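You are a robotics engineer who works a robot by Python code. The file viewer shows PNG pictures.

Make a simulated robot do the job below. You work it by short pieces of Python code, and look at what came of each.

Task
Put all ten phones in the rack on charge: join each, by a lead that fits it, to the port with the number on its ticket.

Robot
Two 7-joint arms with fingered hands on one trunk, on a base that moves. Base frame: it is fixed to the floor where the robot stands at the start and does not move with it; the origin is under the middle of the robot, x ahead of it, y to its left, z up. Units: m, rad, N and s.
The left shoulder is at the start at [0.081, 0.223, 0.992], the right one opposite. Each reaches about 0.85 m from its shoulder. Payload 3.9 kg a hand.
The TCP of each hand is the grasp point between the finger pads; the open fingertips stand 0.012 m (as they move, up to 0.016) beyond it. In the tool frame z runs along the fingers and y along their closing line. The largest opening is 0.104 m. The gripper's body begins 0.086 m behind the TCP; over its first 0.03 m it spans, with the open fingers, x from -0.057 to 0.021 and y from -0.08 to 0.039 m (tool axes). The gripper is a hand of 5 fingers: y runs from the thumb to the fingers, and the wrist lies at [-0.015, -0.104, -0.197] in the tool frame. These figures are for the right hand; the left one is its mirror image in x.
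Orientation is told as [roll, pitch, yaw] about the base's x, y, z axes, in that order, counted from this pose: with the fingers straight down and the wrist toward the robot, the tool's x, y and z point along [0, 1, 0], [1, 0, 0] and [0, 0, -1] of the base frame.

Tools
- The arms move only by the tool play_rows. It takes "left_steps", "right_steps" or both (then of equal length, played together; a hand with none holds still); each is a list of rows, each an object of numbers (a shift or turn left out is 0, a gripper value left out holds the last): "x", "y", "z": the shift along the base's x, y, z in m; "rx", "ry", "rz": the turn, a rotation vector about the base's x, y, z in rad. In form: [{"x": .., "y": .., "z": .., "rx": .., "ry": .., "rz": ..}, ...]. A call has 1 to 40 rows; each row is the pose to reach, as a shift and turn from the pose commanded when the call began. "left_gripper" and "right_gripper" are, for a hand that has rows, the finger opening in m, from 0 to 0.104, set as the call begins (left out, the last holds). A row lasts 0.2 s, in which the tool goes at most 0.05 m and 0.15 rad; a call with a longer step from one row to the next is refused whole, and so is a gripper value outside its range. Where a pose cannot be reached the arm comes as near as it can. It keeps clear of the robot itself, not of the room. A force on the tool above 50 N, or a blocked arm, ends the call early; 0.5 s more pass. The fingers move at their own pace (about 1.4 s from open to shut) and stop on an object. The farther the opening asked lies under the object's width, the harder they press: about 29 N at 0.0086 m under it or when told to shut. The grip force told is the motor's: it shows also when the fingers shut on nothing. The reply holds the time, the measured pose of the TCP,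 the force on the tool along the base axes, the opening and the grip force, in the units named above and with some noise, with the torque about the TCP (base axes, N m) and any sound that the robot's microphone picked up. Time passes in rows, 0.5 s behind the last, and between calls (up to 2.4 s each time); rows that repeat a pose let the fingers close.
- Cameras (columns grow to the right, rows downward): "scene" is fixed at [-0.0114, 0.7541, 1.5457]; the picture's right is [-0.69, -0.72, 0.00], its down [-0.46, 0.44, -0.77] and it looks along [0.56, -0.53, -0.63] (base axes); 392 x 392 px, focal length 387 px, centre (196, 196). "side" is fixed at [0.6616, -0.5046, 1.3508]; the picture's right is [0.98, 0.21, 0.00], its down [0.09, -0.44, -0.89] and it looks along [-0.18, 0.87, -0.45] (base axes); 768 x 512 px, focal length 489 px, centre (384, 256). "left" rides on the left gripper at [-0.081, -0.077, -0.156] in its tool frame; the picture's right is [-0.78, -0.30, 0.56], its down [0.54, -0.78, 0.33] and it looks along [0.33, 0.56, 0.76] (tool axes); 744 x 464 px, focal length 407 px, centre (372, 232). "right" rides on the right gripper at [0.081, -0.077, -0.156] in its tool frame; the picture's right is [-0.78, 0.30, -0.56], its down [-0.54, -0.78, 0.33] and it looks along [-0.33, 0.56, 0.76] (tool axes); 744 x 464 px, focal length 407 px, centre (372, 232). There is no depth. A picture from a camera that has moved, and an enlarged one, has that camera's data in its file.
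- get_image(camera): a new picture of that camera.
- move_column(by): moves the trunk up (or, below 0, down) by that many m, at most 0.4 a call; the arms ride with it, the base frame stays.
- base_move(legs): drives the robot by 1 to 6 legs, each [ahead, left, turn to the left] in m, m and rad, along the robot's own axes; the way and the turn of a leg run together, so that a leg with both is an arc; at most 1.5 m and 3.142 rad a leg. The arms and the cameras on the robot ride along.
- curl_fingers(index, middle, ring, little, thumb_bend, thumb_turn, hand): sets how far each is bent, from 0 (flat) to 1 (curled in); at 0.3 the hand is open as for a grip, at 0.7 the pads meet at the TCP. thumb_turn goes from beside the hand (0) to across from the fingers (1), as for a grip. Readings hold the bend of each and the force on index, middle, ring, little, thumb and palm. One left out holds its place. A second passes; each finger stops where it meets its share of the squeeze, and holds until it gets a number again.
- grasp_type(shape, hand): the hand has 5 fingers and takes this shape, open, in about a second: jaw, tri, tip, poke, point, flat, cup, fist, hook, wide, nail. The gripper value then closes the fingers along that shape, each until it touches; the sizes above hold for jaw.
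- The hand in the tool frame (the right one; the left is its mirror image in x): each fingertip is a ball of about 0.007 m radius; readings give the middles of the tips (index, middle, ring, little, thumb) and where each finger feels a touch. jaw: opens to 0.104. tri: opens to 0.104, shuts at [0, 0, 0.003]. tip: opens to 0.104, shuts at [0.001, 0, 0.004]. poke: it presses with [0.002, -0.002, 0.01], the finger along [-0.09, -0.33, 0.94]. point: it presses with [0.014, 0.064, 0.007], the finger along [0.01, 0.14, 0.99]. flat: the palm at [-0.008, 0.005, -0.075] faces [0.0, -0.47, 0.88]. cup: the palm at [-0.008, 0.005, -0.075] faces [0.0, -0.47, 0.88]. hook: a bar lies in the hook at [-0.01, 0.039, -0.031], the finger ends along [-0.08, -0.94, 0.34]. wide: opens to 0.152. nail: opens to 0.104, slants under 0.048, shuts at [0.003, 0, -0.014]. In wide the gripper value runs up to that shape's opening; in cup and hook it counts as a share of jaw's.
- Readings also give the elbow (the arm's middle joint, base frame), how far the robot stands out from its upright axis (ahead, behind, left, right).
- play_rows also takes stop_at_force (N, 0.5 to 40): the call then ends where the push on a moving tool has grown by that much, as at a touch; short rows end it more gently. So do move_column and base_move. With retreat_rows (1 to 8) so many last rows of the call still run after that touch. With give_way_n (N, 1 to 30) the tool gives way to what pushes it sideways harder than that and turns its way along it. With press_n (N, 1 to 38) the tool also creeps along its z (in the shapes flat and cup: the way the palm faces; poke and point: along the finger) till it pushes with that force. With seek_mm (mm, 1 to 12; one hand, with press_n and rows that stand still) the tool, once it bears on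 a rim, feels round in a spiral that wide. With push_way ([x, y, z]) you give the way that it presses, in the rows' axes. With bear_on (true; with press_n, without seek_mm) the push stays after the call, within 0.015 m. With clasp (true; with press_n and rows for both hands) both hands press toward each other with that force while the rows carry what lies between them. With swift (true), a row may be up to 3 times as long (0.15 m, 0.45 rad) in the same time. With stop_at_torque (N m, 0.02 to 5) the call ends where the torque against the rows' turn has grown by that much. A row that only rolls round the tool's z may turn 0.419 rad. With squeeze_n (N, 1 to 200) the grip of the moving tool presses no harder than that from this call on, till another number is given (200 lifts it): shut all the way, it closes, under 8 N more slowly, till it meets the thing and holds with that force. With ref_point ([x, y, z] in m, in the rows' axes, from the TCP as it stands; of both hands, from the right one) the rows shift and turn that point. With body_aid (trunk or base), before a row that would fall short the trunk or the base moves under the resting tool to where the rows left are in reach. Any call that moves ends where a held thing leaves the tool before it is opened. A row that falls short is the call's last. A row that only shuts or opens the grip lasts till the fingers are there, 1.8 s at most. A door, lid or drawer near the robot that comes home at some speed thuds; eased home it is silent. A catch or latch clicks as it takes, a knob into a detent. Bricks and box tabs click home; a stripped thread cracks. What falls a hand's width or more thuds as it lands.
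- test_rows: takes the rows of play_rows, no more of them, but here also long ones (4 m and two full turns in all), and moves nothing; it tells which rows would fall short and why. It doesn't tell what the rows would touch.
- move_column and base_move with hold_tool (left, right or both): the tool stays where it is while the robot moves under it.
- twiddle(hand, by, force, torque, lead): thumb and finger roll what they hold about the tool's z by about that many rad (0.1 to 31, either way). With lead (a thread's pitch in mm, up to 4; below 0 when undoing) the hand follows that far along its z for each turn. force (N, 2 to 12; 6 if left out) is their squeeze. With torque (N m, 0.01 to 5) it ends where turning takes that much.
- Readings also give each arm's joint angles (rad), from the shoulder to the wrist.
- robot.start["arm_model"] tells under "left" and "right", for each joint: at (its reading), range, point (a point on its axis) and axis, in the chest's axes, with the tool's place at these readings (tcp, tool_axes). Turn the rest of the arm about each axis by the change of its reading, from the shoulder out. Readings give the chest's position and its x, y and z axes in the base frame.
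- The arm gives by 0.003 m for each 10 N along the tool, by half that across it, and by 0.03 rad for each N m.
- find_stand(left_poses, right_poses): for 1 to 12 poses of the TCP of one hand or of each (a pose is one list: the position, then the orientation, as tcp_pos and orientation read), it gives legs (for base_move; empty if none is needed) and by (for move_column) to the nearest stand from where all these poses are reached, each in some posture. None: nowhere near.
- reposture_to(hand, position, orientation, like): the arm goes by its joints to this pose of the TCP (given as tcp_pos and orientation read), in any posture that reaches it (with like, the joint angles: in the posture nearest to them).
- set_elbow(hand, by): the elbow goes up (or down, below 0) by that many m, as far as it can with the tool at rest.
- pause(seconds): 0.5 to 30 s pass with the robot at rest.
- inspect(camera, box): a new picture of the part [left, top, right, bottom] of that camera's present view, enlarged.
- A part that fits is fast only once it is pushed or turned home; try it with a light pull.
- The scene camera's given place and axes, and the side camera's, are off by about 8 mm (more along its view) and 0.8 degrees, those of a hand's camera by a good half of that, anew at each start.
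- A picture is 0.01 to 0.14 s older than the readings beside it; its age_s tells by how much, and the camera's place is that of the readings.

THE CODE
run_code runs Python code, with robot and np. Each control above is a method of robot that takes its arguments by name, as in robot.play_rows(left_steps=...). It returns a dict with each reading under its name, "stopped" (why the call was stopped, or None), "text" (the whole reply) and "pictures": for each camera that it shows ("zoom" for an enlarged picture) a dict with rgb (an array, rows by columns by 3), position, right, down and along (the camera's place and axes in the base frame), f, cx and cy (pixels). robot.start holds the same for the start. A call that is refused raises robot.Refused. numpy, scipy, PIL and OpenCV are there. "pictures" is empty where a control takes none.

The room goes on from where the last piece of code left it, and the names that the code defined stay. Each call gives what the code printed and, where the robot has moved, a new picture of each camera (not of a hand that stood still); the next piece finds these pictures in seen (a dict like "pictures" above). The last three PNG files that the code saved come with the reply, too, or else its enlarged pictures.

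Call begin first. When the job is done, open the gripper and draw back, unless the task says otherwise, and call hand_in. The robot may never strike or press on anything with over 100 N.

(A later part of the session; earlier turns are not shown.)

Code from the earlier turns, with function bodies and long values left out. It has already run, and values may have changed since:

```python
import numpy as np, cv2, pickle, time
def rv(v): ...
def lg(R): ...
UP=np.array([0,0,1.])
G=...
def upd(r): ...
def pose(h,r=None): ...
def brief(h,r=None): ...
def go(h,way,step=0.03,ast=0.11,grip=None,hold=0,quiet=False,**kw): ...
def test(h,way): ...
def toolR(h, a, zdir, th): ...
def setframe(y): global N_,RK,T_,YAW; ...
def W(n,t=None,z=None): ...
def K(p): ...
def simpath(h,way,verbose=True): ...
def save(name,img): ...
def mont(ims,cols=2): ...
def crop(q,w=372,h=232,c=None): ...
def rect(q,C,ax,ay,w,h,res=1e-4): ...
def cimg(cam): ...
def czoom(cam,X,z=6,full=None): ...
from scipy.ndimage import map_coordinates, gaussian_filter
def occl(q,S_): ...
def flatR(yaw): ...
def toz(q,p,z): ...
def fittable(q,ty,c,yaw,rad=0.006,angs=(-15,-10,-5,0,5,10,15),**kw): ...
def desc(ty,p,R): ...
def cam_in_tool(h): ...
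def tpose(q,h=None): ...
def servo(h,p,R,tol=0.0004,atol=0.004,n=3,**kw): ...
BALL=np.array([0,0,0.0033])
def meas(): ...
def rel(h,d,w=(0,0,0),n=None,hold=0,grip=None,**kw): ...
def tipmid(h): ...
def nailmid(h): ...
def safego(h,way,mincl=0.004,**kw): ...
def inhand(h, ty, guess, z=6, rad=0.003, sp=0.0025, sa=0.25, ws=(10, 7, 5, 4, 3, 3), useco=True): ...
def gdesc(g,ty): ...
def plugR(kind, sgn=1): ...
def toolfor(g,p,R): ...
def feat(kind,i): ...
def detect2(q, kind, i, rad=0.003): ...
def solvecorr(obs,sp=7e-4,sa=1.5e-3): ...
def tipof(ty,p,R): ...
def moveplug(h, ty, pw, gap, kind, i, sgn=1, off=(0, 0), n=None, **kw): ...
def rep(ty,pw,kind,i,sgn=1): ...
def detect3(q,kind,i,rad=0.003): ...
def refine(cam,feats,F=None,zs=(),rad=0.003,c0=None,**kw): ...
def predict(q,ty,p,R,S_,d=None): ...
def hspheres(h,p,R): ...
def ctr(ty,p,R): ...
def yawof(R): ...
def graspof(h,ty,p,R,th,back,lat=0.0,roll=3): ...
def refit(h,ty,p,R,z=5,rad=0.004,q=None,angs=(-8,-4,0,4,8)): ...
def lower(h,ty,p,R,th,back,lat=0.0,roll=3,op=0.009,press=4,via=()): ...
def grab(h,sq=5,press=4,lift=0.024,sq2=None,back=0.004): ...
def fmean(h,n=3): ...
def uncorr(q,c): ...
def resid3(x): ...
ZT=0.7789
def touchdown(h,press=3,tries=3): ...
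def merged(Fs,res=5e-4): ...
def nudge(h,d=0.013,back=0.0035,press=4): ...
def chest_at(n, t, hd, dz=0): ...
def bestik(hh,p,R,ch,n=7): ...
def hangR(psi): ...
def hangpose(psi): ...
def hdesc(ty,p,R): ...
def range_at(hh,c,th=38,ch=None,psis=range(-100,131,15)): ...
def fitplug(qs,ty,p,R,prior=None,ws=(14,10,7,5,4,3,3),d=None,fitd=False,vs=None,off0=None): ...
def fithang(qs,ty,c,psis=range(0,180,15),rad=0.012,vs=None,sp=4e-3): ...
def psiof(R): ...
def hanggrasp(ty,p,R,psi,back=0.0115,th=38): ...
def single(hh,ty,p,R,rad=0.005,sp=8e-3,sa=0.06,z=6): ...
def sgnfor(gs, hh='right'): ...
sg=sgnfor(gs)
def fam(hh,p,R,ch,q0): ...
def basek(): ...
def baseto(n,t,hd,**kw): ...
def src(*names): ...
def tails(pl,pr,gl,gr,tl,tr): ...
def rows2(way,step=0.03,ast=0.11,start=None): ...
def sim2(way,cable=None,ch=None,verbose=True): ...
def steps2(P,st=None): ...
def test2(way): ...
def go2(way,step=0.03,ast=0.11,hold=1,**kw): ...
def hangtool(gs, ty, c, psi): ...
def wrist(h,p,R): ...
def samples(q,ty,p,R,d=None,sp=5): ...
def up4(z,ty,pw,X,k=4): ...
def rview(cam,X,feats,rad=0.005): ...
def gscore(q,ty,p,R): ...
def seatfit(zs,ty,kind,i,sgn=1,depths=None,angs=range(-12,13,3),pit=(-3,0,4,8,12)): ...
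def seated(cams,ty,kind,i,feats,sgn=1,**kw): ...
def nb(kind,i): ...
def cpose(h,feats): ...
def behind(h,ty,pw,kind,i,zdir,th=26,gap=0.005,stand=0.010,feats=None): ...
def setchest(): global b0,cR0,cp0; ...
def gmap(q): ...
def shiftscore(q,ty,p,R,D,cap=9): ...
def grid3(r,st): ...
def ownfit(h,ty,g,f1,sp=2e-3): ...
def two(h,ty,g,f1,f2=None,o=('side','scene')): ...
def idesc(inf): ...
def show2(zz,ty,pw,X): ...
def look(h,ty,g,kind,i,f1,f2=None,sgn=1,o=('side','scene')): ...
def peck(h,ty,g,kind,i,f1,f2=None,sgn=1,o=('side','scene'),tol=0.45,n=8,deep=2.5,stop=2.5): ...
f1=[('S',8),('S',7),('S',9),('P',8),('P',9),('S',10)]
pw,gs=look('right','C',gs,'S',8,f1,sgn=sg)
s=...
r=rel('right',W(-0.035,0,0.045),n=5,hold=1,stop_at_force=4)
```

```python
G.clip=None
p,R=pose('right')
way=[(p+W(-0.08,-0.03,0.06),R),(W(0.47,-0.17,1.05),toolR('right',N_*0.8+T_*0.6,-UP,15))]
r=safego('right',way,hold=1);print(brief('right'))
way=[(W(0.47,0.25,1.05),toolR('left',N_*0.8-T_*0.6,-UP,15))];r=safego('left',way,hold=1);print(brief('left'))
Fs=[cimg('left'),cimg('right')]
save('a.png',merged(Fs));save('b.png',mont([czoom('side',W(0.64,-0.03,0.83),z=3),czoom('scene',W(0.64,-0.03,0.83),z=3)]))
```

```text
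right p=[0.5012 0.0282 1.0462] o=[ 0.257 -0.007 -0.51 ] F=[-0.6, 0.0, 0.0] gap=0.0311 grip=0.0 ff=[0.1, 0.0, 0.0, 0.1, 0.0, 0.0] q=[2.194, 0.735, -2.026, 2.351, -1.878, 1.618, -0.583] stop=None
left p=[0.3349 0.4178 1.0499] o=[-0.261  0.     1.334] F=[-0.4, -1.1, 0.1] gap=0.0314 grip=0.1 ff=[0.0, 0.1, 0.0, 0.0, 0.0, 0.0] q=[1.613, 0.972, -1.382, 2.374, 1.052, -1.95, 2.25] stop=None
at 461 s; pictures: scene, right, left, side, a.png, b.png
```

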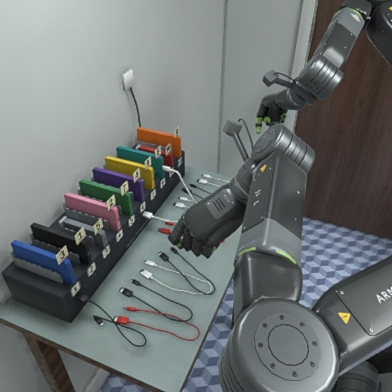

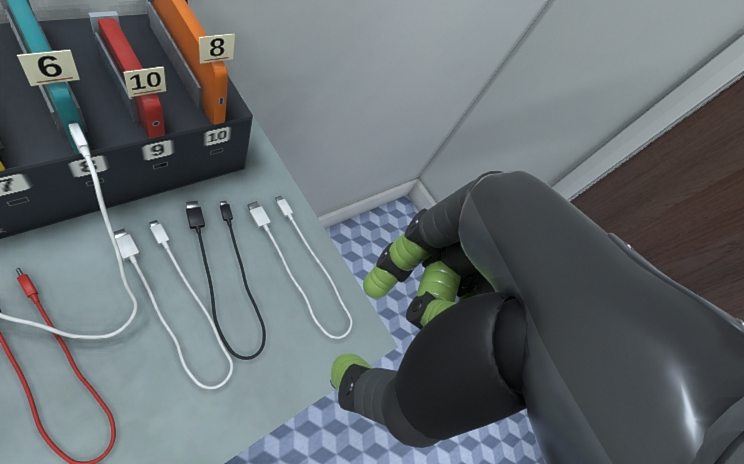

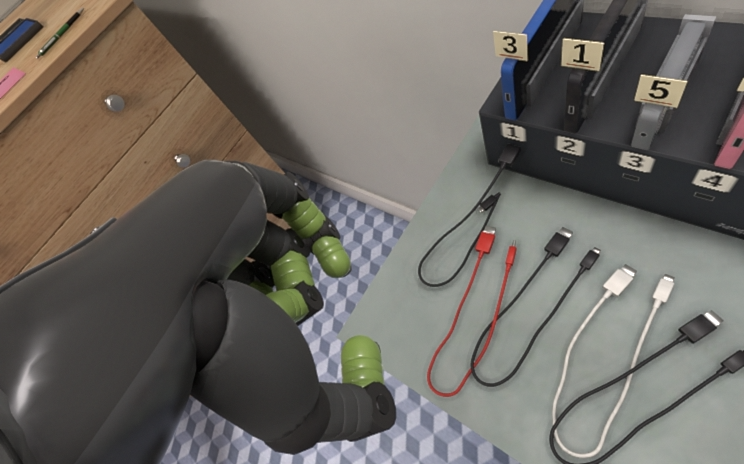

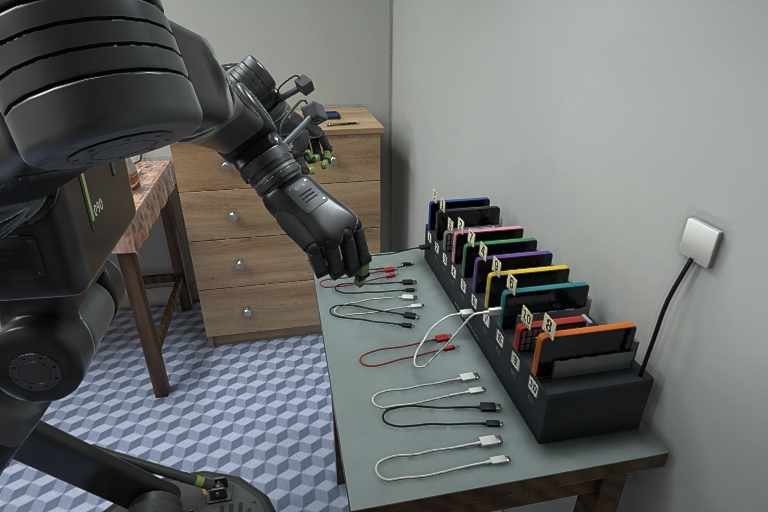

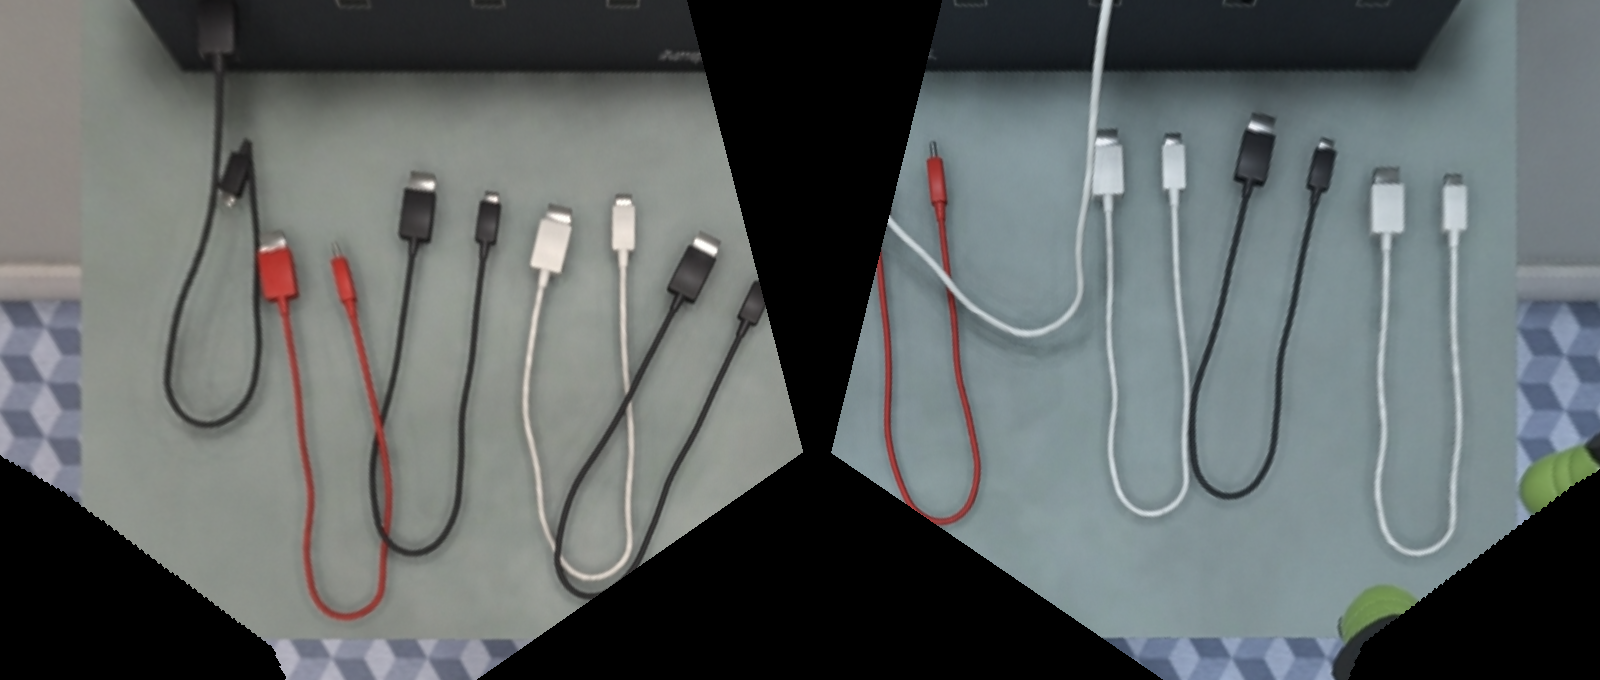

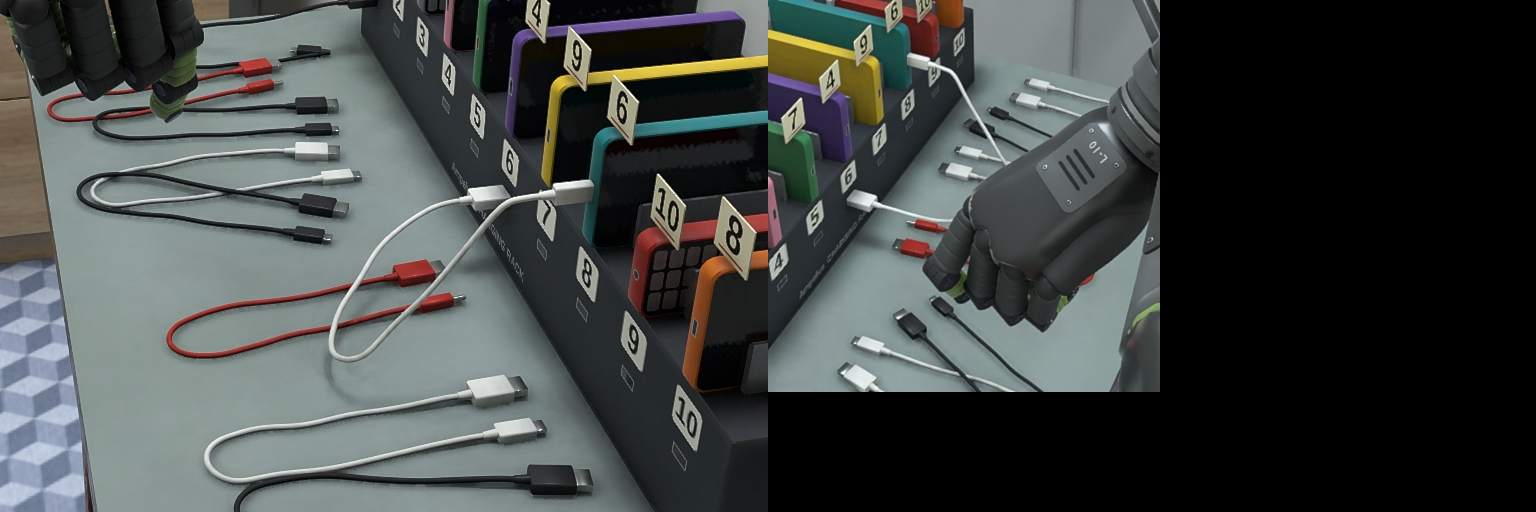

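```python
lib13='''
def cordat(q,c,a,half=0.012):
    # c: rough point (n,t); a: direction of the cord in degrees. Returns the cord's middle there
    u=hangR(a);v=np.cross(UP,u);C=W(c[0],c[1],ZT+0.0018);im=rect(q,C,v,u,2*half,0.008,2e-4).astype(float).mean(0)
    bg=np.median(im,0);d=gaussian_filter(np.linalg.norm(im-bg,axis=1),6);j=d.argmax();w=np.maximum(d-0.5*d[j],0)*(np.abs(np.arange(len(d))-j)<18)
    x=((np.arange(len(d))*w).sum()/w.sum()-(len(d)-1)/2)*2e-4;return C+v*x,d[j]
def cordpose(h,C,a,th,roll=0):
    Rg=toolR(h,hangR(a),-UP,th);Rg=rv(Rg[:,0]*np.radians(roll))@Rg;b=C.copy();b[2]=ZT+0.007;return b-Rg@BALL,Rg
'''
open('lib13.py','w').write(lib13);exec(lib13)
C,s=cordat(Fs[1],(0.55,-0.146),0);print(K(C),s)
for a,th in ((180,-15),(180,0),(160,-10),(0,15)):
    pg,Rg=cordpose('right',C,a,th);way=[(pg+UP*0.08,Rg),(pg+UP*0.003,Rg)];print(a,th,end=' ');simpath('right',way);print(test('right',way)[:150].split('\n')[0])
print(G.r['right_fingertips'])
```

```text
[ 0.55   -0.1509  0.7807] 135.3870810797676
180 -15 sim maxerr 0.146 minmarg 0.05 clear 0.018 other 0.200 [ 1.81  0.56 -2.52  1.6  -2.81 -0.28 -2.37]
right hand would fall short: row 8, 9, 10 (row 8: joint 3, 7 at its end (1 is at the shoulder); short by 0.011 m and 0.157 rad; another posture of the
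180 0 sim maxerr 0.426 minmarg 0.05 clear 0.020 other 0.203 [ 0.93  0.56 -0.96  1.18 -1.56  1.27 -2.95]
right hand would fall short: row 7, 8, 9, 10 (row 7: joint 7 at its end (1 is at the shoulder); short by 0.015 m and 0.192 rad; another posture of the
160 -10 sim maxerr 0.201 minmarg 0.05 clear 0.019 other 0.200 [ 1.48  0.81 -2.03  1.66 -1.59  0.37 -2.95]
right hand would fall short: row 8, 9 (row 8: joint 3, 7 at its end (1 is at the shoulder); short by 0.011 m and 0.14 rad; another posture of the arm 
0 15 sim maxerr 0.000 minmarg 0.25 clear 0.020 other 0.186 [ 1.51  0.29 -2.14  1.57 -2.02  1.59 -0.04]
every row is in reach
[[-0.0004, 0.0216, 0.0038], [-0.0078, -0.0043, -0.0473], [-0.0253, -0.0081, -0.055], [-0.0365, -0.0075, -0.0622], [-0.0005, -0.023, 0.0021]]
at 461 s; pictures: scene, side
```

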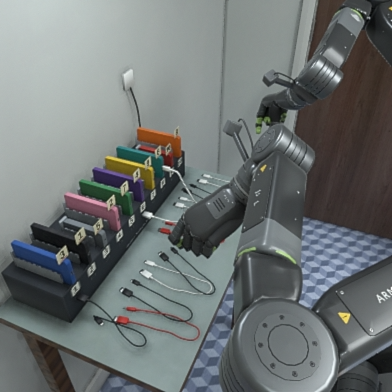

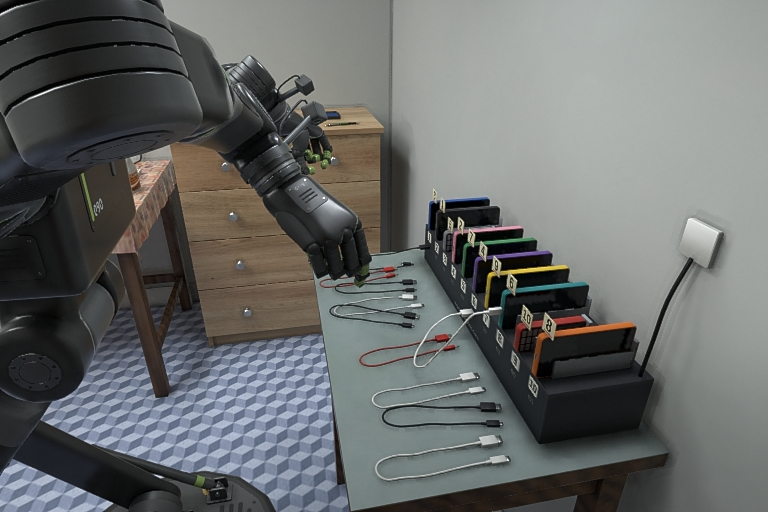

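```python
lib13b='''
def cordpick(h,C,a,th=15,gap=0.016,sq=8,press=3,roll=0,via=(),shut=True):
    pg,Rg=cordpose(h,C,a,th,roll)
    r=safego(h,list(via)+[(pg+UP*0.07,Rg),(pg+UP*0.025,Rg)],grip=gap,hold=1,mincl=0.01)
    if r is None or r['stopped']:return False
    q=cimg(h);zq=czoom(h,C,z=4,full=q);C2,s=cordat(zq,K(C)[:2],a,0.008);print('cord',np.round(K(C2),4),round(s))
    pg,Rg=cordpose(h,C2,a,th,roll);pt,Rt=tpose(q);rel(h,pg+UP*0.003-pt,lg(Rg@Rt.T),n=5,hold=1,stop_at_force=6)
    r=touchdown(h,press);q=cimg(h);pt,Rt=tpose(q);print('off',np.round(K(pt-pg)*1000,1),r[h+'_finger forces'],r.get(h+'_touch'))
    G.im=[czoom(h,C2,z=4,full=q)]
    if not shut:return True
    r=rel(h,[0,0,0],n=1,hold=8,grip=0.0,squeeze_n=sq,press_n=press,push_way=[0,0,-1]);print('shut',r[h+'_finger_gap'],r[h+'_finger forces'][::4],r[h+'_fingertips'][::4],r.get(h+'_touch'))
    G.im.append(czoom(h,C2,z=4))
    r=rel(h,UP*0.024,n=3,hold=1);print('lift',r[h+'_finger_gap'],r[h+'_finger forces'][::4],r.get(h+'_touch'),r['stopped'])
    G.im+=[czoom(h,C2+UP*0.024,z=4),czoom('side',C2+UP*0.02,z=5)];save('a.png',mont([crop(z,744,464) for z in G.im]))
    return True
'''
open('lib13.py','a').write(lib13b);exec(lib13b)
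C,s=cordat(Fs[1],(0.545,-0.111),0);print(K(C),s)
cordpick('right',C,0,th=12)
```

```text
[ 0.545  -0.1105  0.7807] 67.77669859353355
cord [ 0.545  -0.1113  0.7807] 90
  ! ["stopped in row 6 (right hand): the force on the tool changed by as much as was asked; the commanded pose now lies on the row's line, as far along as the tool got"]
off [1.  0.4 5. ] [0.1, 0.0, 0.0, 0.1, 2.8, 0.1] [None, None, None, None, [-0.0061, -0.0181, 0.011]]
shut 0.0 [0.0, 0.0] [[0.002, 0.0044, 0.0042], [-0.0005, -0.0053, 0.0035]] None
lift 0.0 [0.0, 0.0] None None
at 472 s; pictures: scene, right, side, a.png
```

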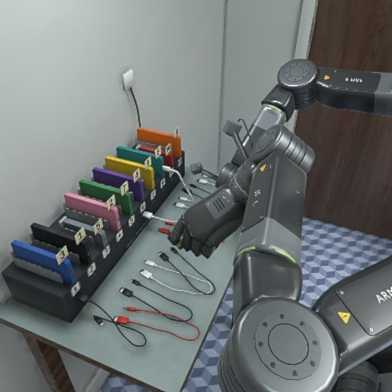

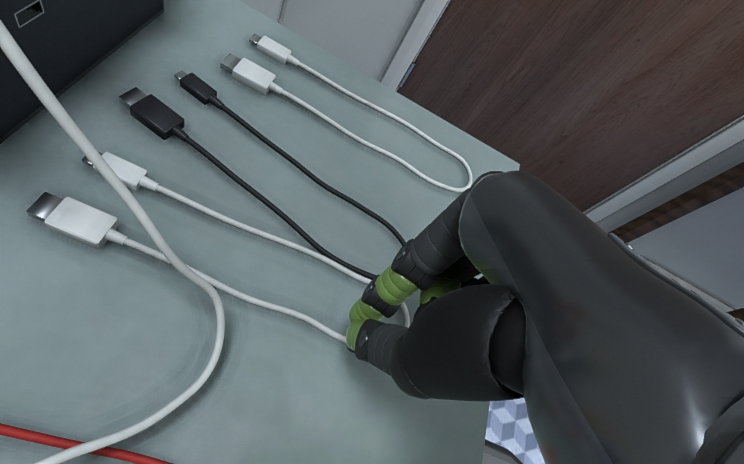

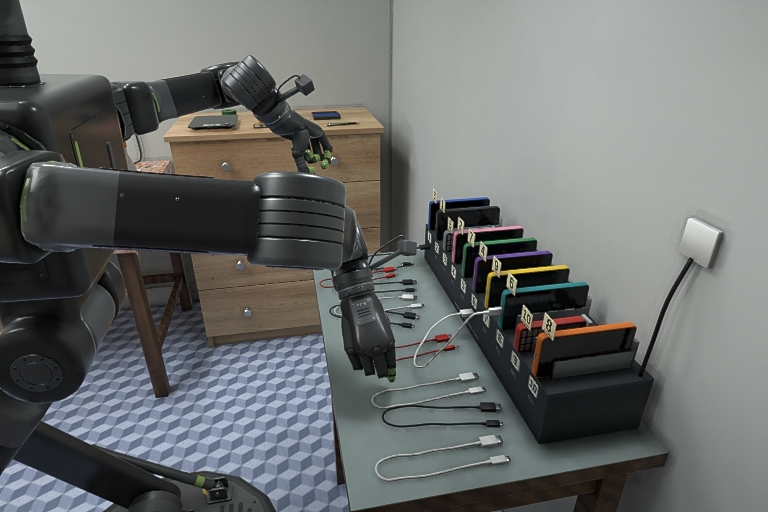

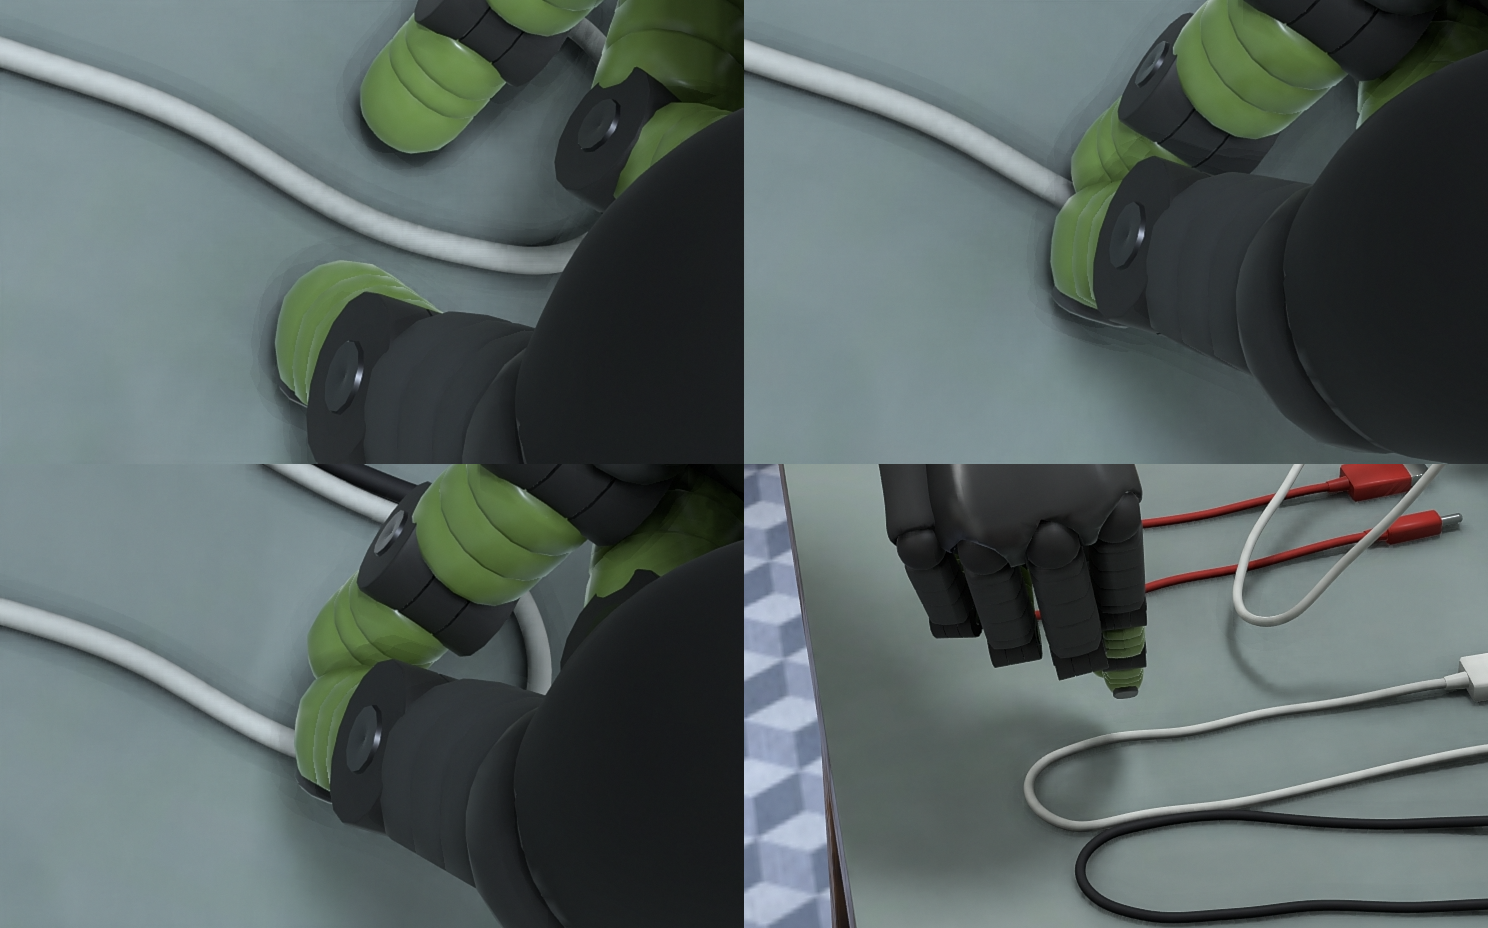

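```python
h='right';C2=W(0.548,-0.1113,ZT+0.0018)
pg,Rg=cordpose(h,C2,0,0);pt,Rt=tpose(cimg(h))
rel(h,pg+UP*0.02-pt,lg(Rg@Rt.T),n=4,hold=3,grip=0.007);pt,Rt=tpose(cimg(h));rel(h,pg+UP*0.006-pt,n=4,hold=1)
for pr in (3,8):
    r=touchdown(h,pr);q=cimg(h);pt,Rt=tpose(q);print('off',np.round(K(pt-pg)*1000,1),r[h+'_finger_gap'],r[h+'_finger forces'],r[h+'_fingertips'][::4],r.get(h+'_touch'))
im=[czoom(h,C2,z=5,full=q),czoom('side',C2)]
r=rel(h,[0,0,0],n=1,hold=6,grip=0.0,squeeze_n=10,press_n=6,push_way=[0,0,-1]);print('shut',r[h+'_finger_gap'],r[h+'_finger forces'][::4],r[h+'_fingertips'][::4],r.get(h+'_touch'))
im.append(czoom(h,C2,z=5))
r=rel(h,UP*0.024,n=3,hold=1);print('lift',r[h+'_finger_gap'],r[h+'_finger forces'][::4],r.get(h+'_touch'),r['stopped'])
im.append(czoom('side',C2+UP*0.01));save('a.png',mont([crop(z,744,464) for z in im]))
```

```text
off [-0.2 -1.   2.6] 0.0071 [2.2, 0.0, 0.0, 0.0, 1.7, 0.0] [[0.0013, 0.0108, 0.0042], [0.0002, -0.0106, 0.0034]] [[0.0033, 0.0132, 0.0122], None, None, None, [0.004, -0.0148, 0.0115]]
off [-0.4 -0.9  2.3] 0.0088 [4.7, 0.0, 0.0, 0.0, 2.8, 0.0] [[0.0013, 0.0108, 0.0042], [0.0002, -0.0106, 0.0034]] [[0.0038, 0.013, 0.0123], None, None, None, [0.003, -0.0159, 0.0127]]
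shut 0.0 [0.0, 0.1] [[0.0012, 0.0065, 0.005], [-0.0008, -0.0026, 0.003]] None
lift 0.0 [0.0, 0.1] None None
at 482 s; pictures: scene, right, side, a.png
```

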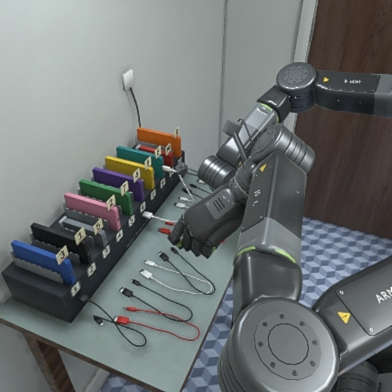

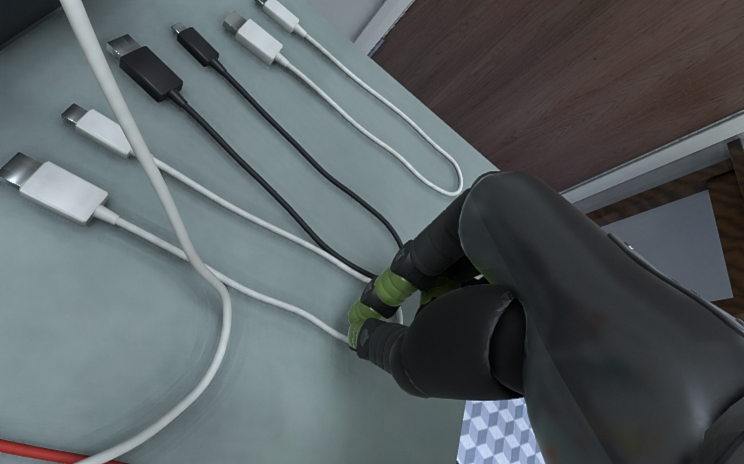

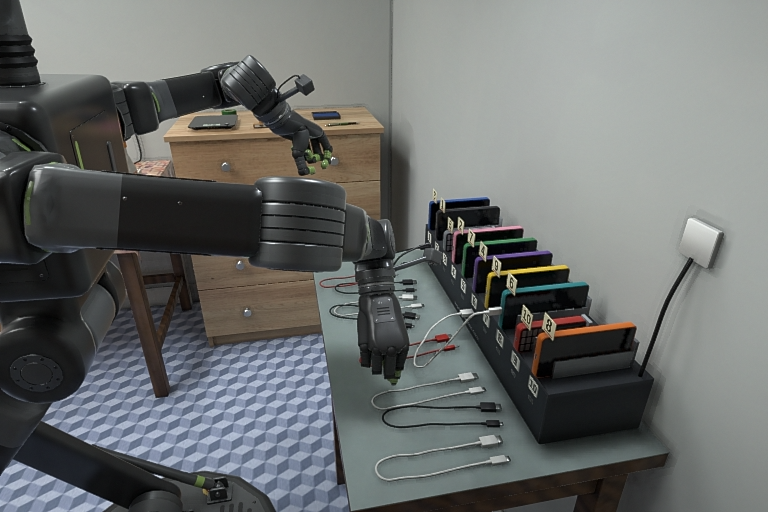

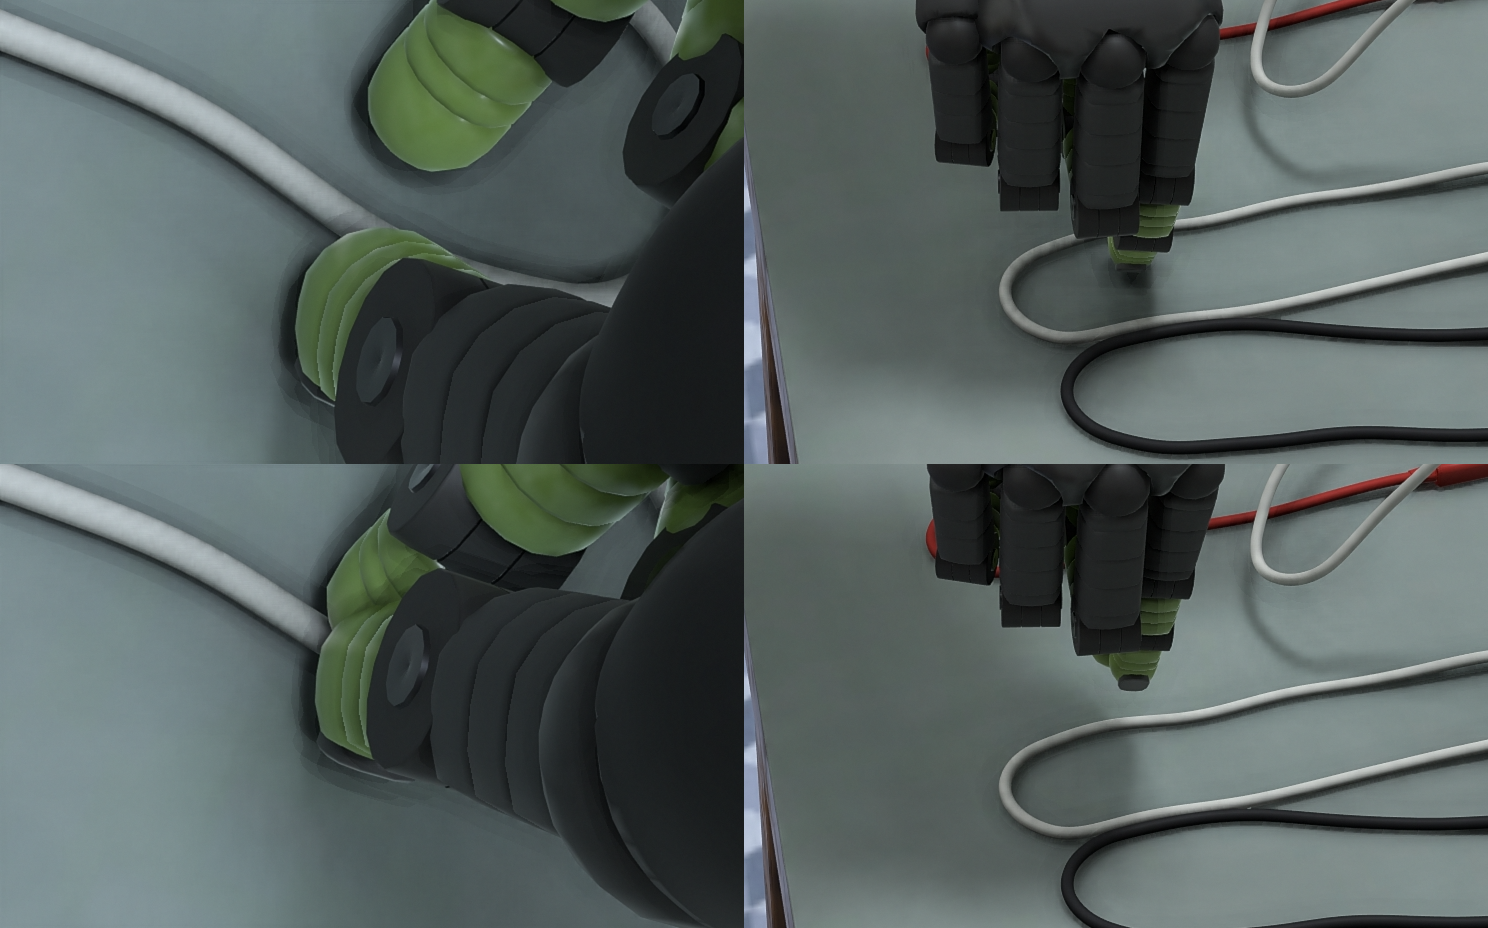

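```python
r=rel(h,UP*0.01,n=1);r=upd(robot.grasp_type(shape='nail',hand='right'))
Rg=toolR(h,N_,-UP,0);Rg=rv(N_*np.radians(-0))@Rg;b=C2.copy();b[2]=ZT+0.008;pg=b-Rg@nailmid(h);pt,Rt=tpose(cimg(h))
rel(h,pg+UP*0.03-pt,lg(Rg@Rt.T),n=2,hold=7,grip=0.012);pt,Rt=tpose(cimg(h));rel(h,pg+UP*0.006-pt,n=4,hold=1)
r=touchdown(h,3);q=cimg(h);pt,Rt=tpose(q);print('off',np.round(K(pt-pg)*1000,1),r[h+'_finger_gap'],r[h+'_finger forces'],r[h+'_fingertips'][::4],r.get(h+'_touch'))
im=[czoom(h,C2,z=5,full=q),czoom('side',C2)]
r=rel(h,[0,0,0],n=1,hold=8,grip=0.0,squeeze_n=5,press_n=3,push_way=[0,0,-1]);print('shut',r[h+'_finger_gap'],r[h+'_finger forces'][::4],r[h+'_fingertips'][::4],r.get(h+'_touch'))
im.append(czoom(h,C2,z=5))
r=rel(h,UP*0.024,n=3,hold=1);print('lift',r[h+'_finger_gap'],r[h+'_finger forces'][::4],r.get(h+'_touch'),r['stopped'])
im.append(czoom('side',C2+UP*0.01));save('a.png',mont([crop(z,744,464) for z in im]))
```

```text
off [ 0.9 -0.6  1.5] 0.0122 [3.8, 0.0, 0.1, 0.1, 0.0, 0.0] [[0.0029, 0.0127, -0.0137], [0.0018, -0.0133, -0.0159]] [[0.0055, 0.0142, -0.0069], None, None, None, None]
shut 0.0 [0.3, 2.1] [[0.0037, 0.0052, -0.0126], [0.0028, -0.0075, -0.0139]] [[0.0069, 0.0088, -0.0061], None, None, None, [-0.0009, -0.0029, -0.005]]
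lift 0.0 [0.0, 0.0] None None
at 492 s; pictures: scene, right, side, a.png
```

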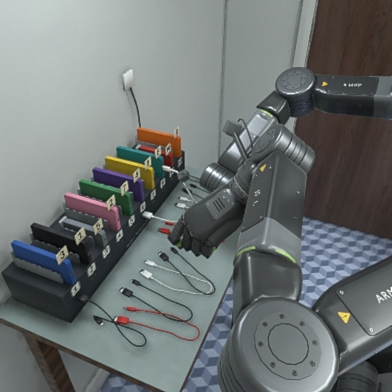

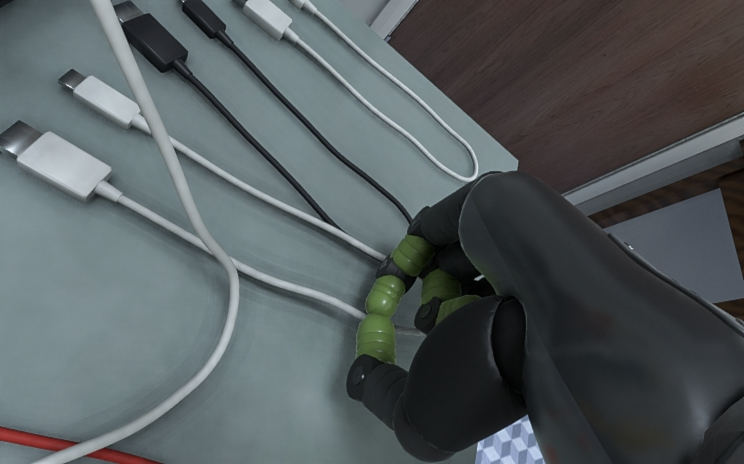

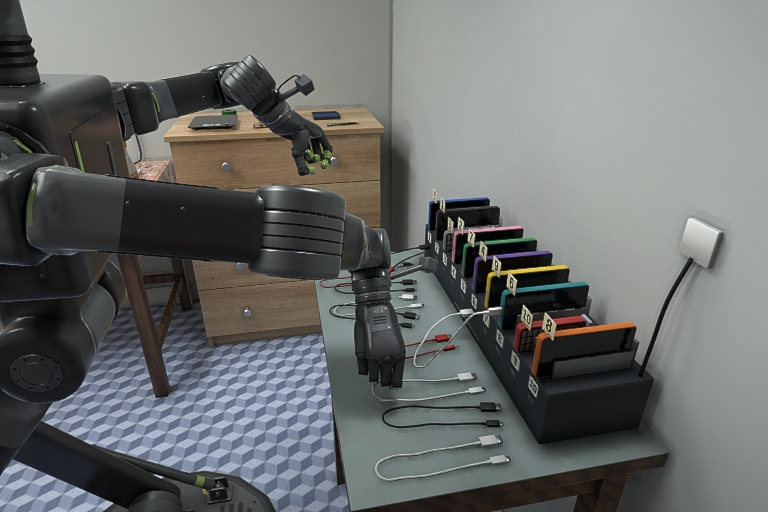

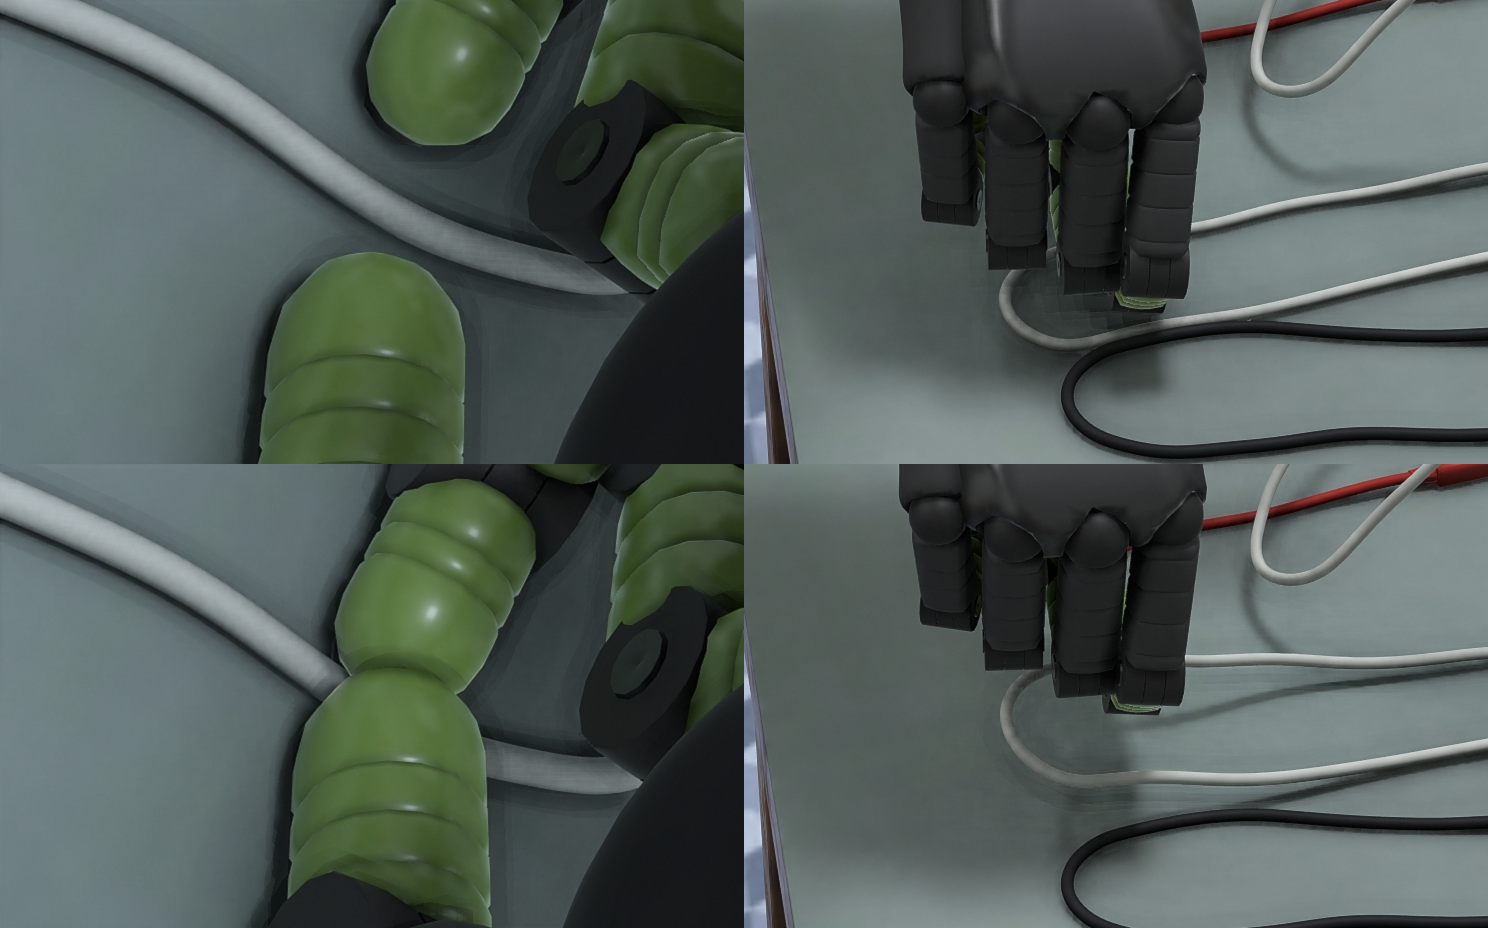

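```python
r=rel(h,W(-0.05,0.0,0.0),n=6,hold=1);print(r[h+'_finger_gap'],r[h+'_finger forces'][::4],r.get(h+'_touch'),r['stopped'])
save('a.png',mont([czoom('side',W(0.57,-0.12,0.79),z=4),czoom(h,pose(h)[0],z=3)]))
```

```text
0.0 [0.0, 0.0] None None
at 495 s; pictures: scene, right, side, a.png
```

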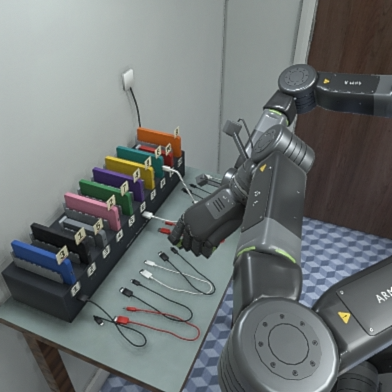

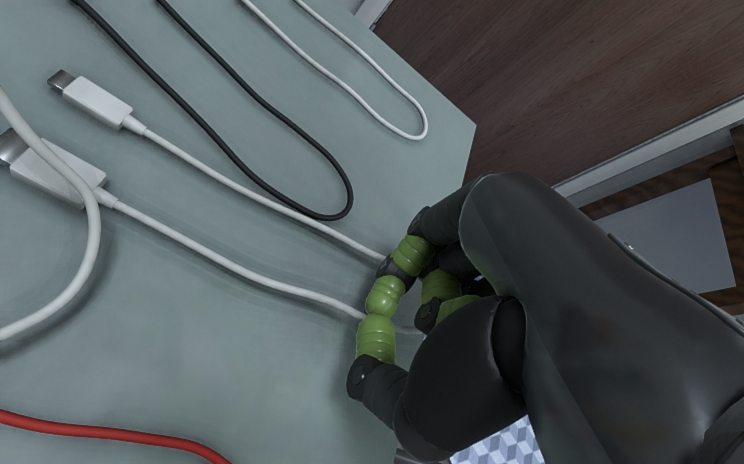

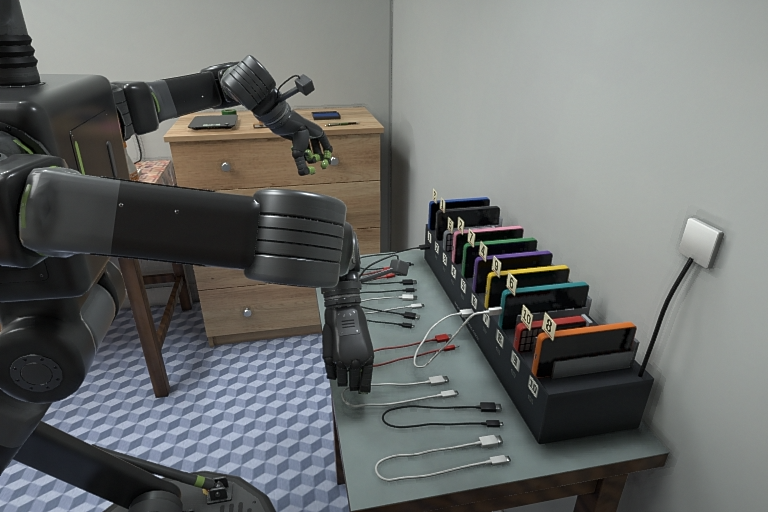

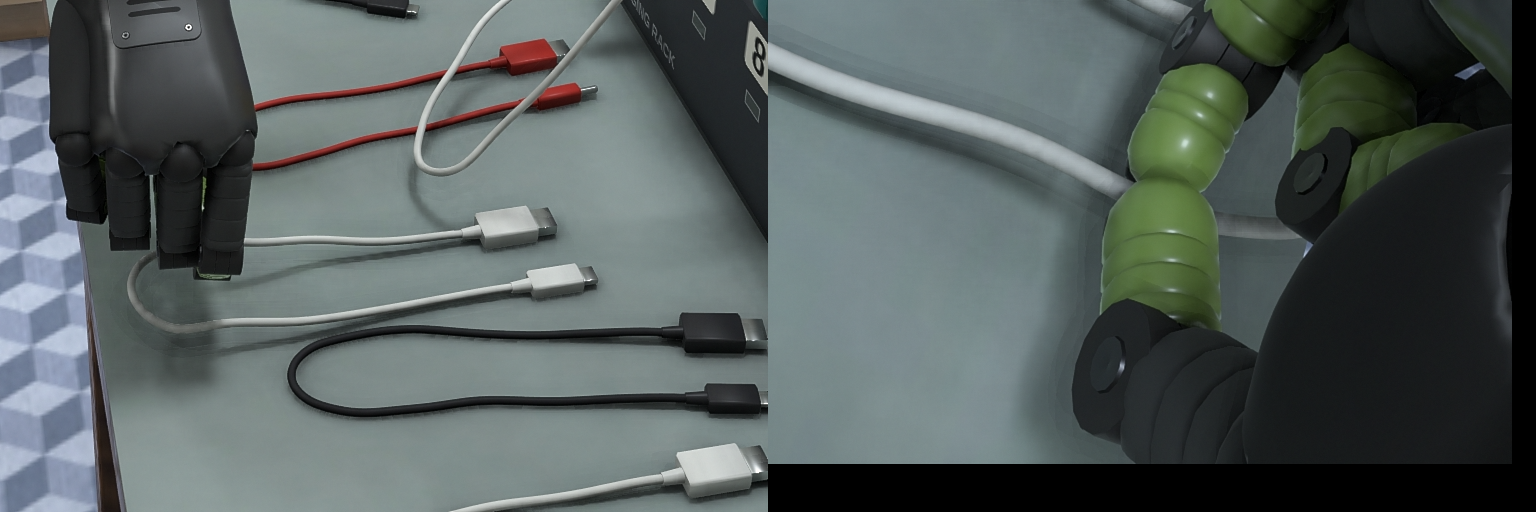

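```python
p,R=pose(h);k=K(p)
r=go(h,[(W(k[0]-0.04,k[1],k[2]),R),(W(k[0]-0.035,k[1],k[2]+0.06),R),(W(k[0]+0.0,k[1],k[2]+0.12),R),(W(k[0]+0.02,k[1],k[2]+0.17),R)],step=0.008,hold=2)
print(brief(h),r[h+'_fingertips'][::4],K(pose(h)[0]))
save('a.png',mont([czoom('side',W(0.52,-0.12,0.86),z=3),czoom(h,pose(h)[0],z=3)]))
```

```text
right p=[0.5174 0.1018 0.9676] o=[ 0.002  0.002 -1.161] F=[0.22, 0.32, -0.77] gap=0.0 grip=4.8 ff=[0.0, 0.1, 0.1, 0.1, 0.1, 0.1] q=[1.92, 0.255, -2.044, 1.669, -1.461, 1.789, -0.274] stop=None [[0.0037, 0.0052, -0.0126], [0.0028, -0.0075, -0.0139]] [ 0.5156 -0.1105  0.9676]
at 502 s; pictures: scene, right, side, a.png
```

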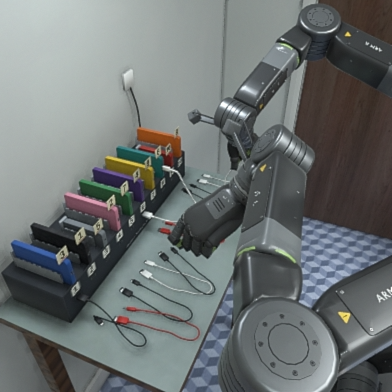

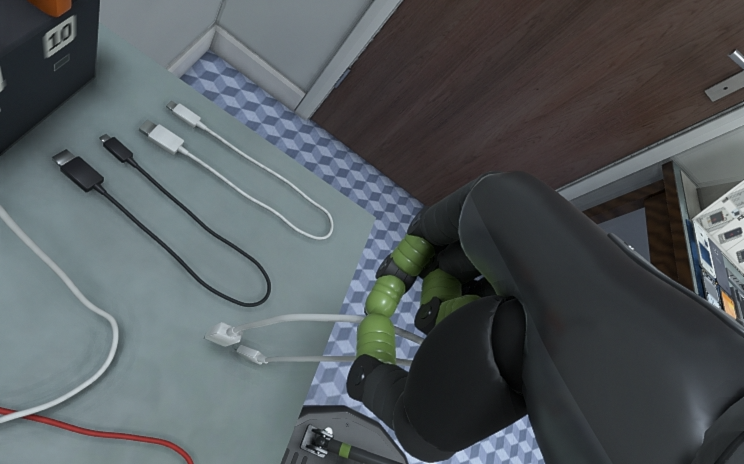

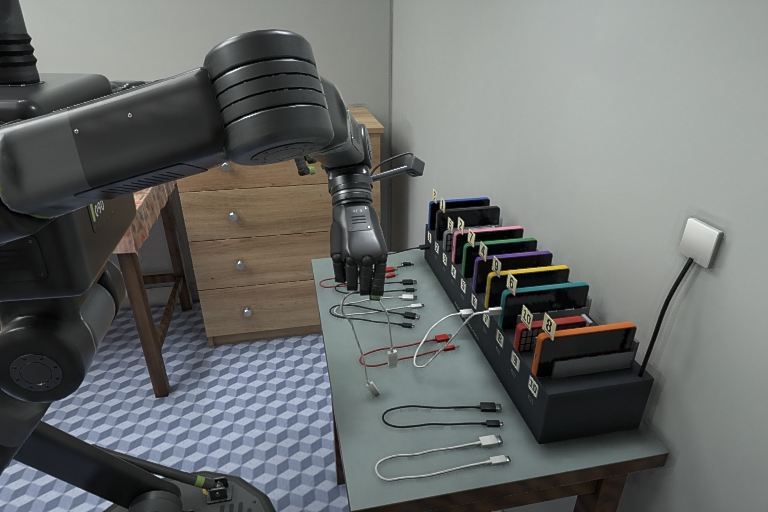

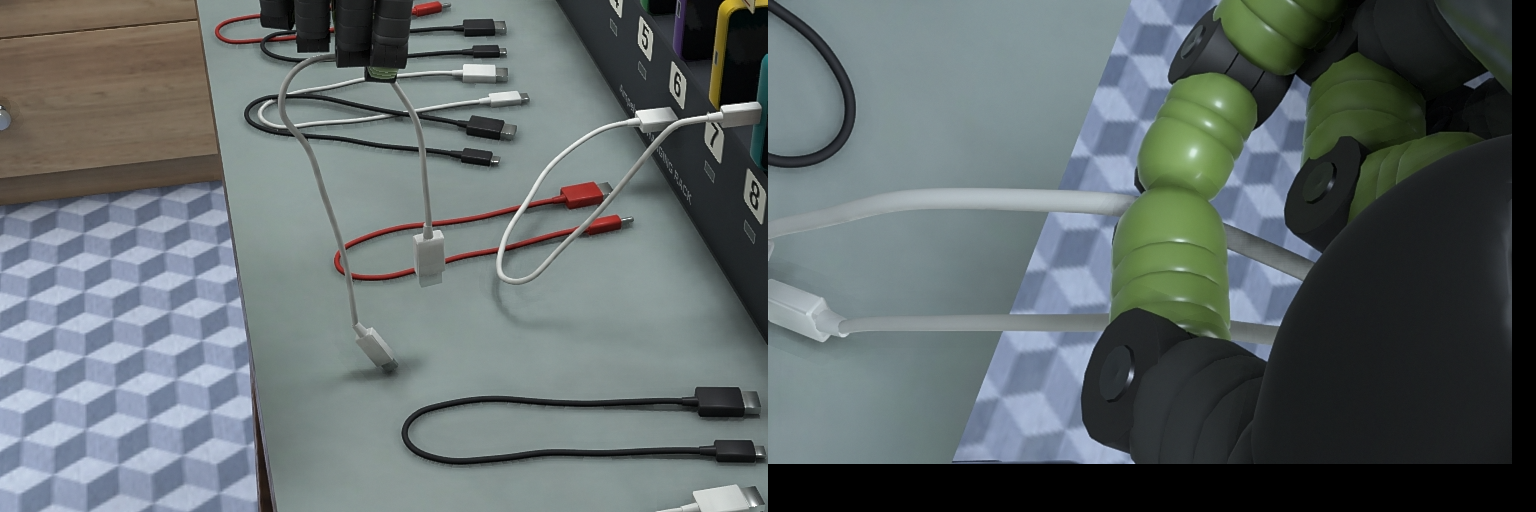

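```python
r=rel('right',W(0.01,0,0.04),n=6,hold=1)
r=upd(robot.grasp_type(shape='tip',hand='left'))
Rs=toolR('left',-UP,hangR(-70),36);way=[(W(0.47,0.30,1.03),pose('left')[1]),(W(0.50,0.27,0.97),Rs)]
simpath('left',way);r=safego('left',way,grip=0.034,hold=1,mincl=0.02);print(brief('left'))
upd(robot.pause(seconds=1.5))
c=pose('right')[0]+W(0.015,0,-0.135);qs=[czoom('side',c),czoom('scene',c),czoom('right',c,z=4)]
save('a.png',mont([crop(q,500,392) for q in qs],3))
```

```text
sim maxerr 0.058 minmarg 0.05 clear 0.181 other 0.127 [ 1.88  0.99 -2.31  1.39  2.81 -1.47  2.95]
UNREACH left hand would fall short: row 10 (row 10: joint 5, 7 at its end (1 is at the shoulder); short by 0.005 m and 0.157 rad; another posture of the arm reaches the last pose; with body_aid the robot looks for a place from which the rows are in reach)
left fingertips at the last pose, as now bent (base frame): [[0.31, 0.405, 0.97], [0.332, 0.473, 1.006], [0.336, 0.473, 1.024], [0.337, 0.473, 1.037], [
left p=[0.3372 0.4169 1.0483] o=[-0.26   0.002  1.331] F=[-0.5, 0.4, -0.5] gap=0.0934 grip=0.0 ff=[0.1, 0.1, 0.0, 0.0, 0.1, 0.0] q=[1.637, 0.974, -1.4, 2.375, 1.065, -1.943, 2.255] stop=None
at 510 s; pictures: scene, right, left, side, a.png
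```

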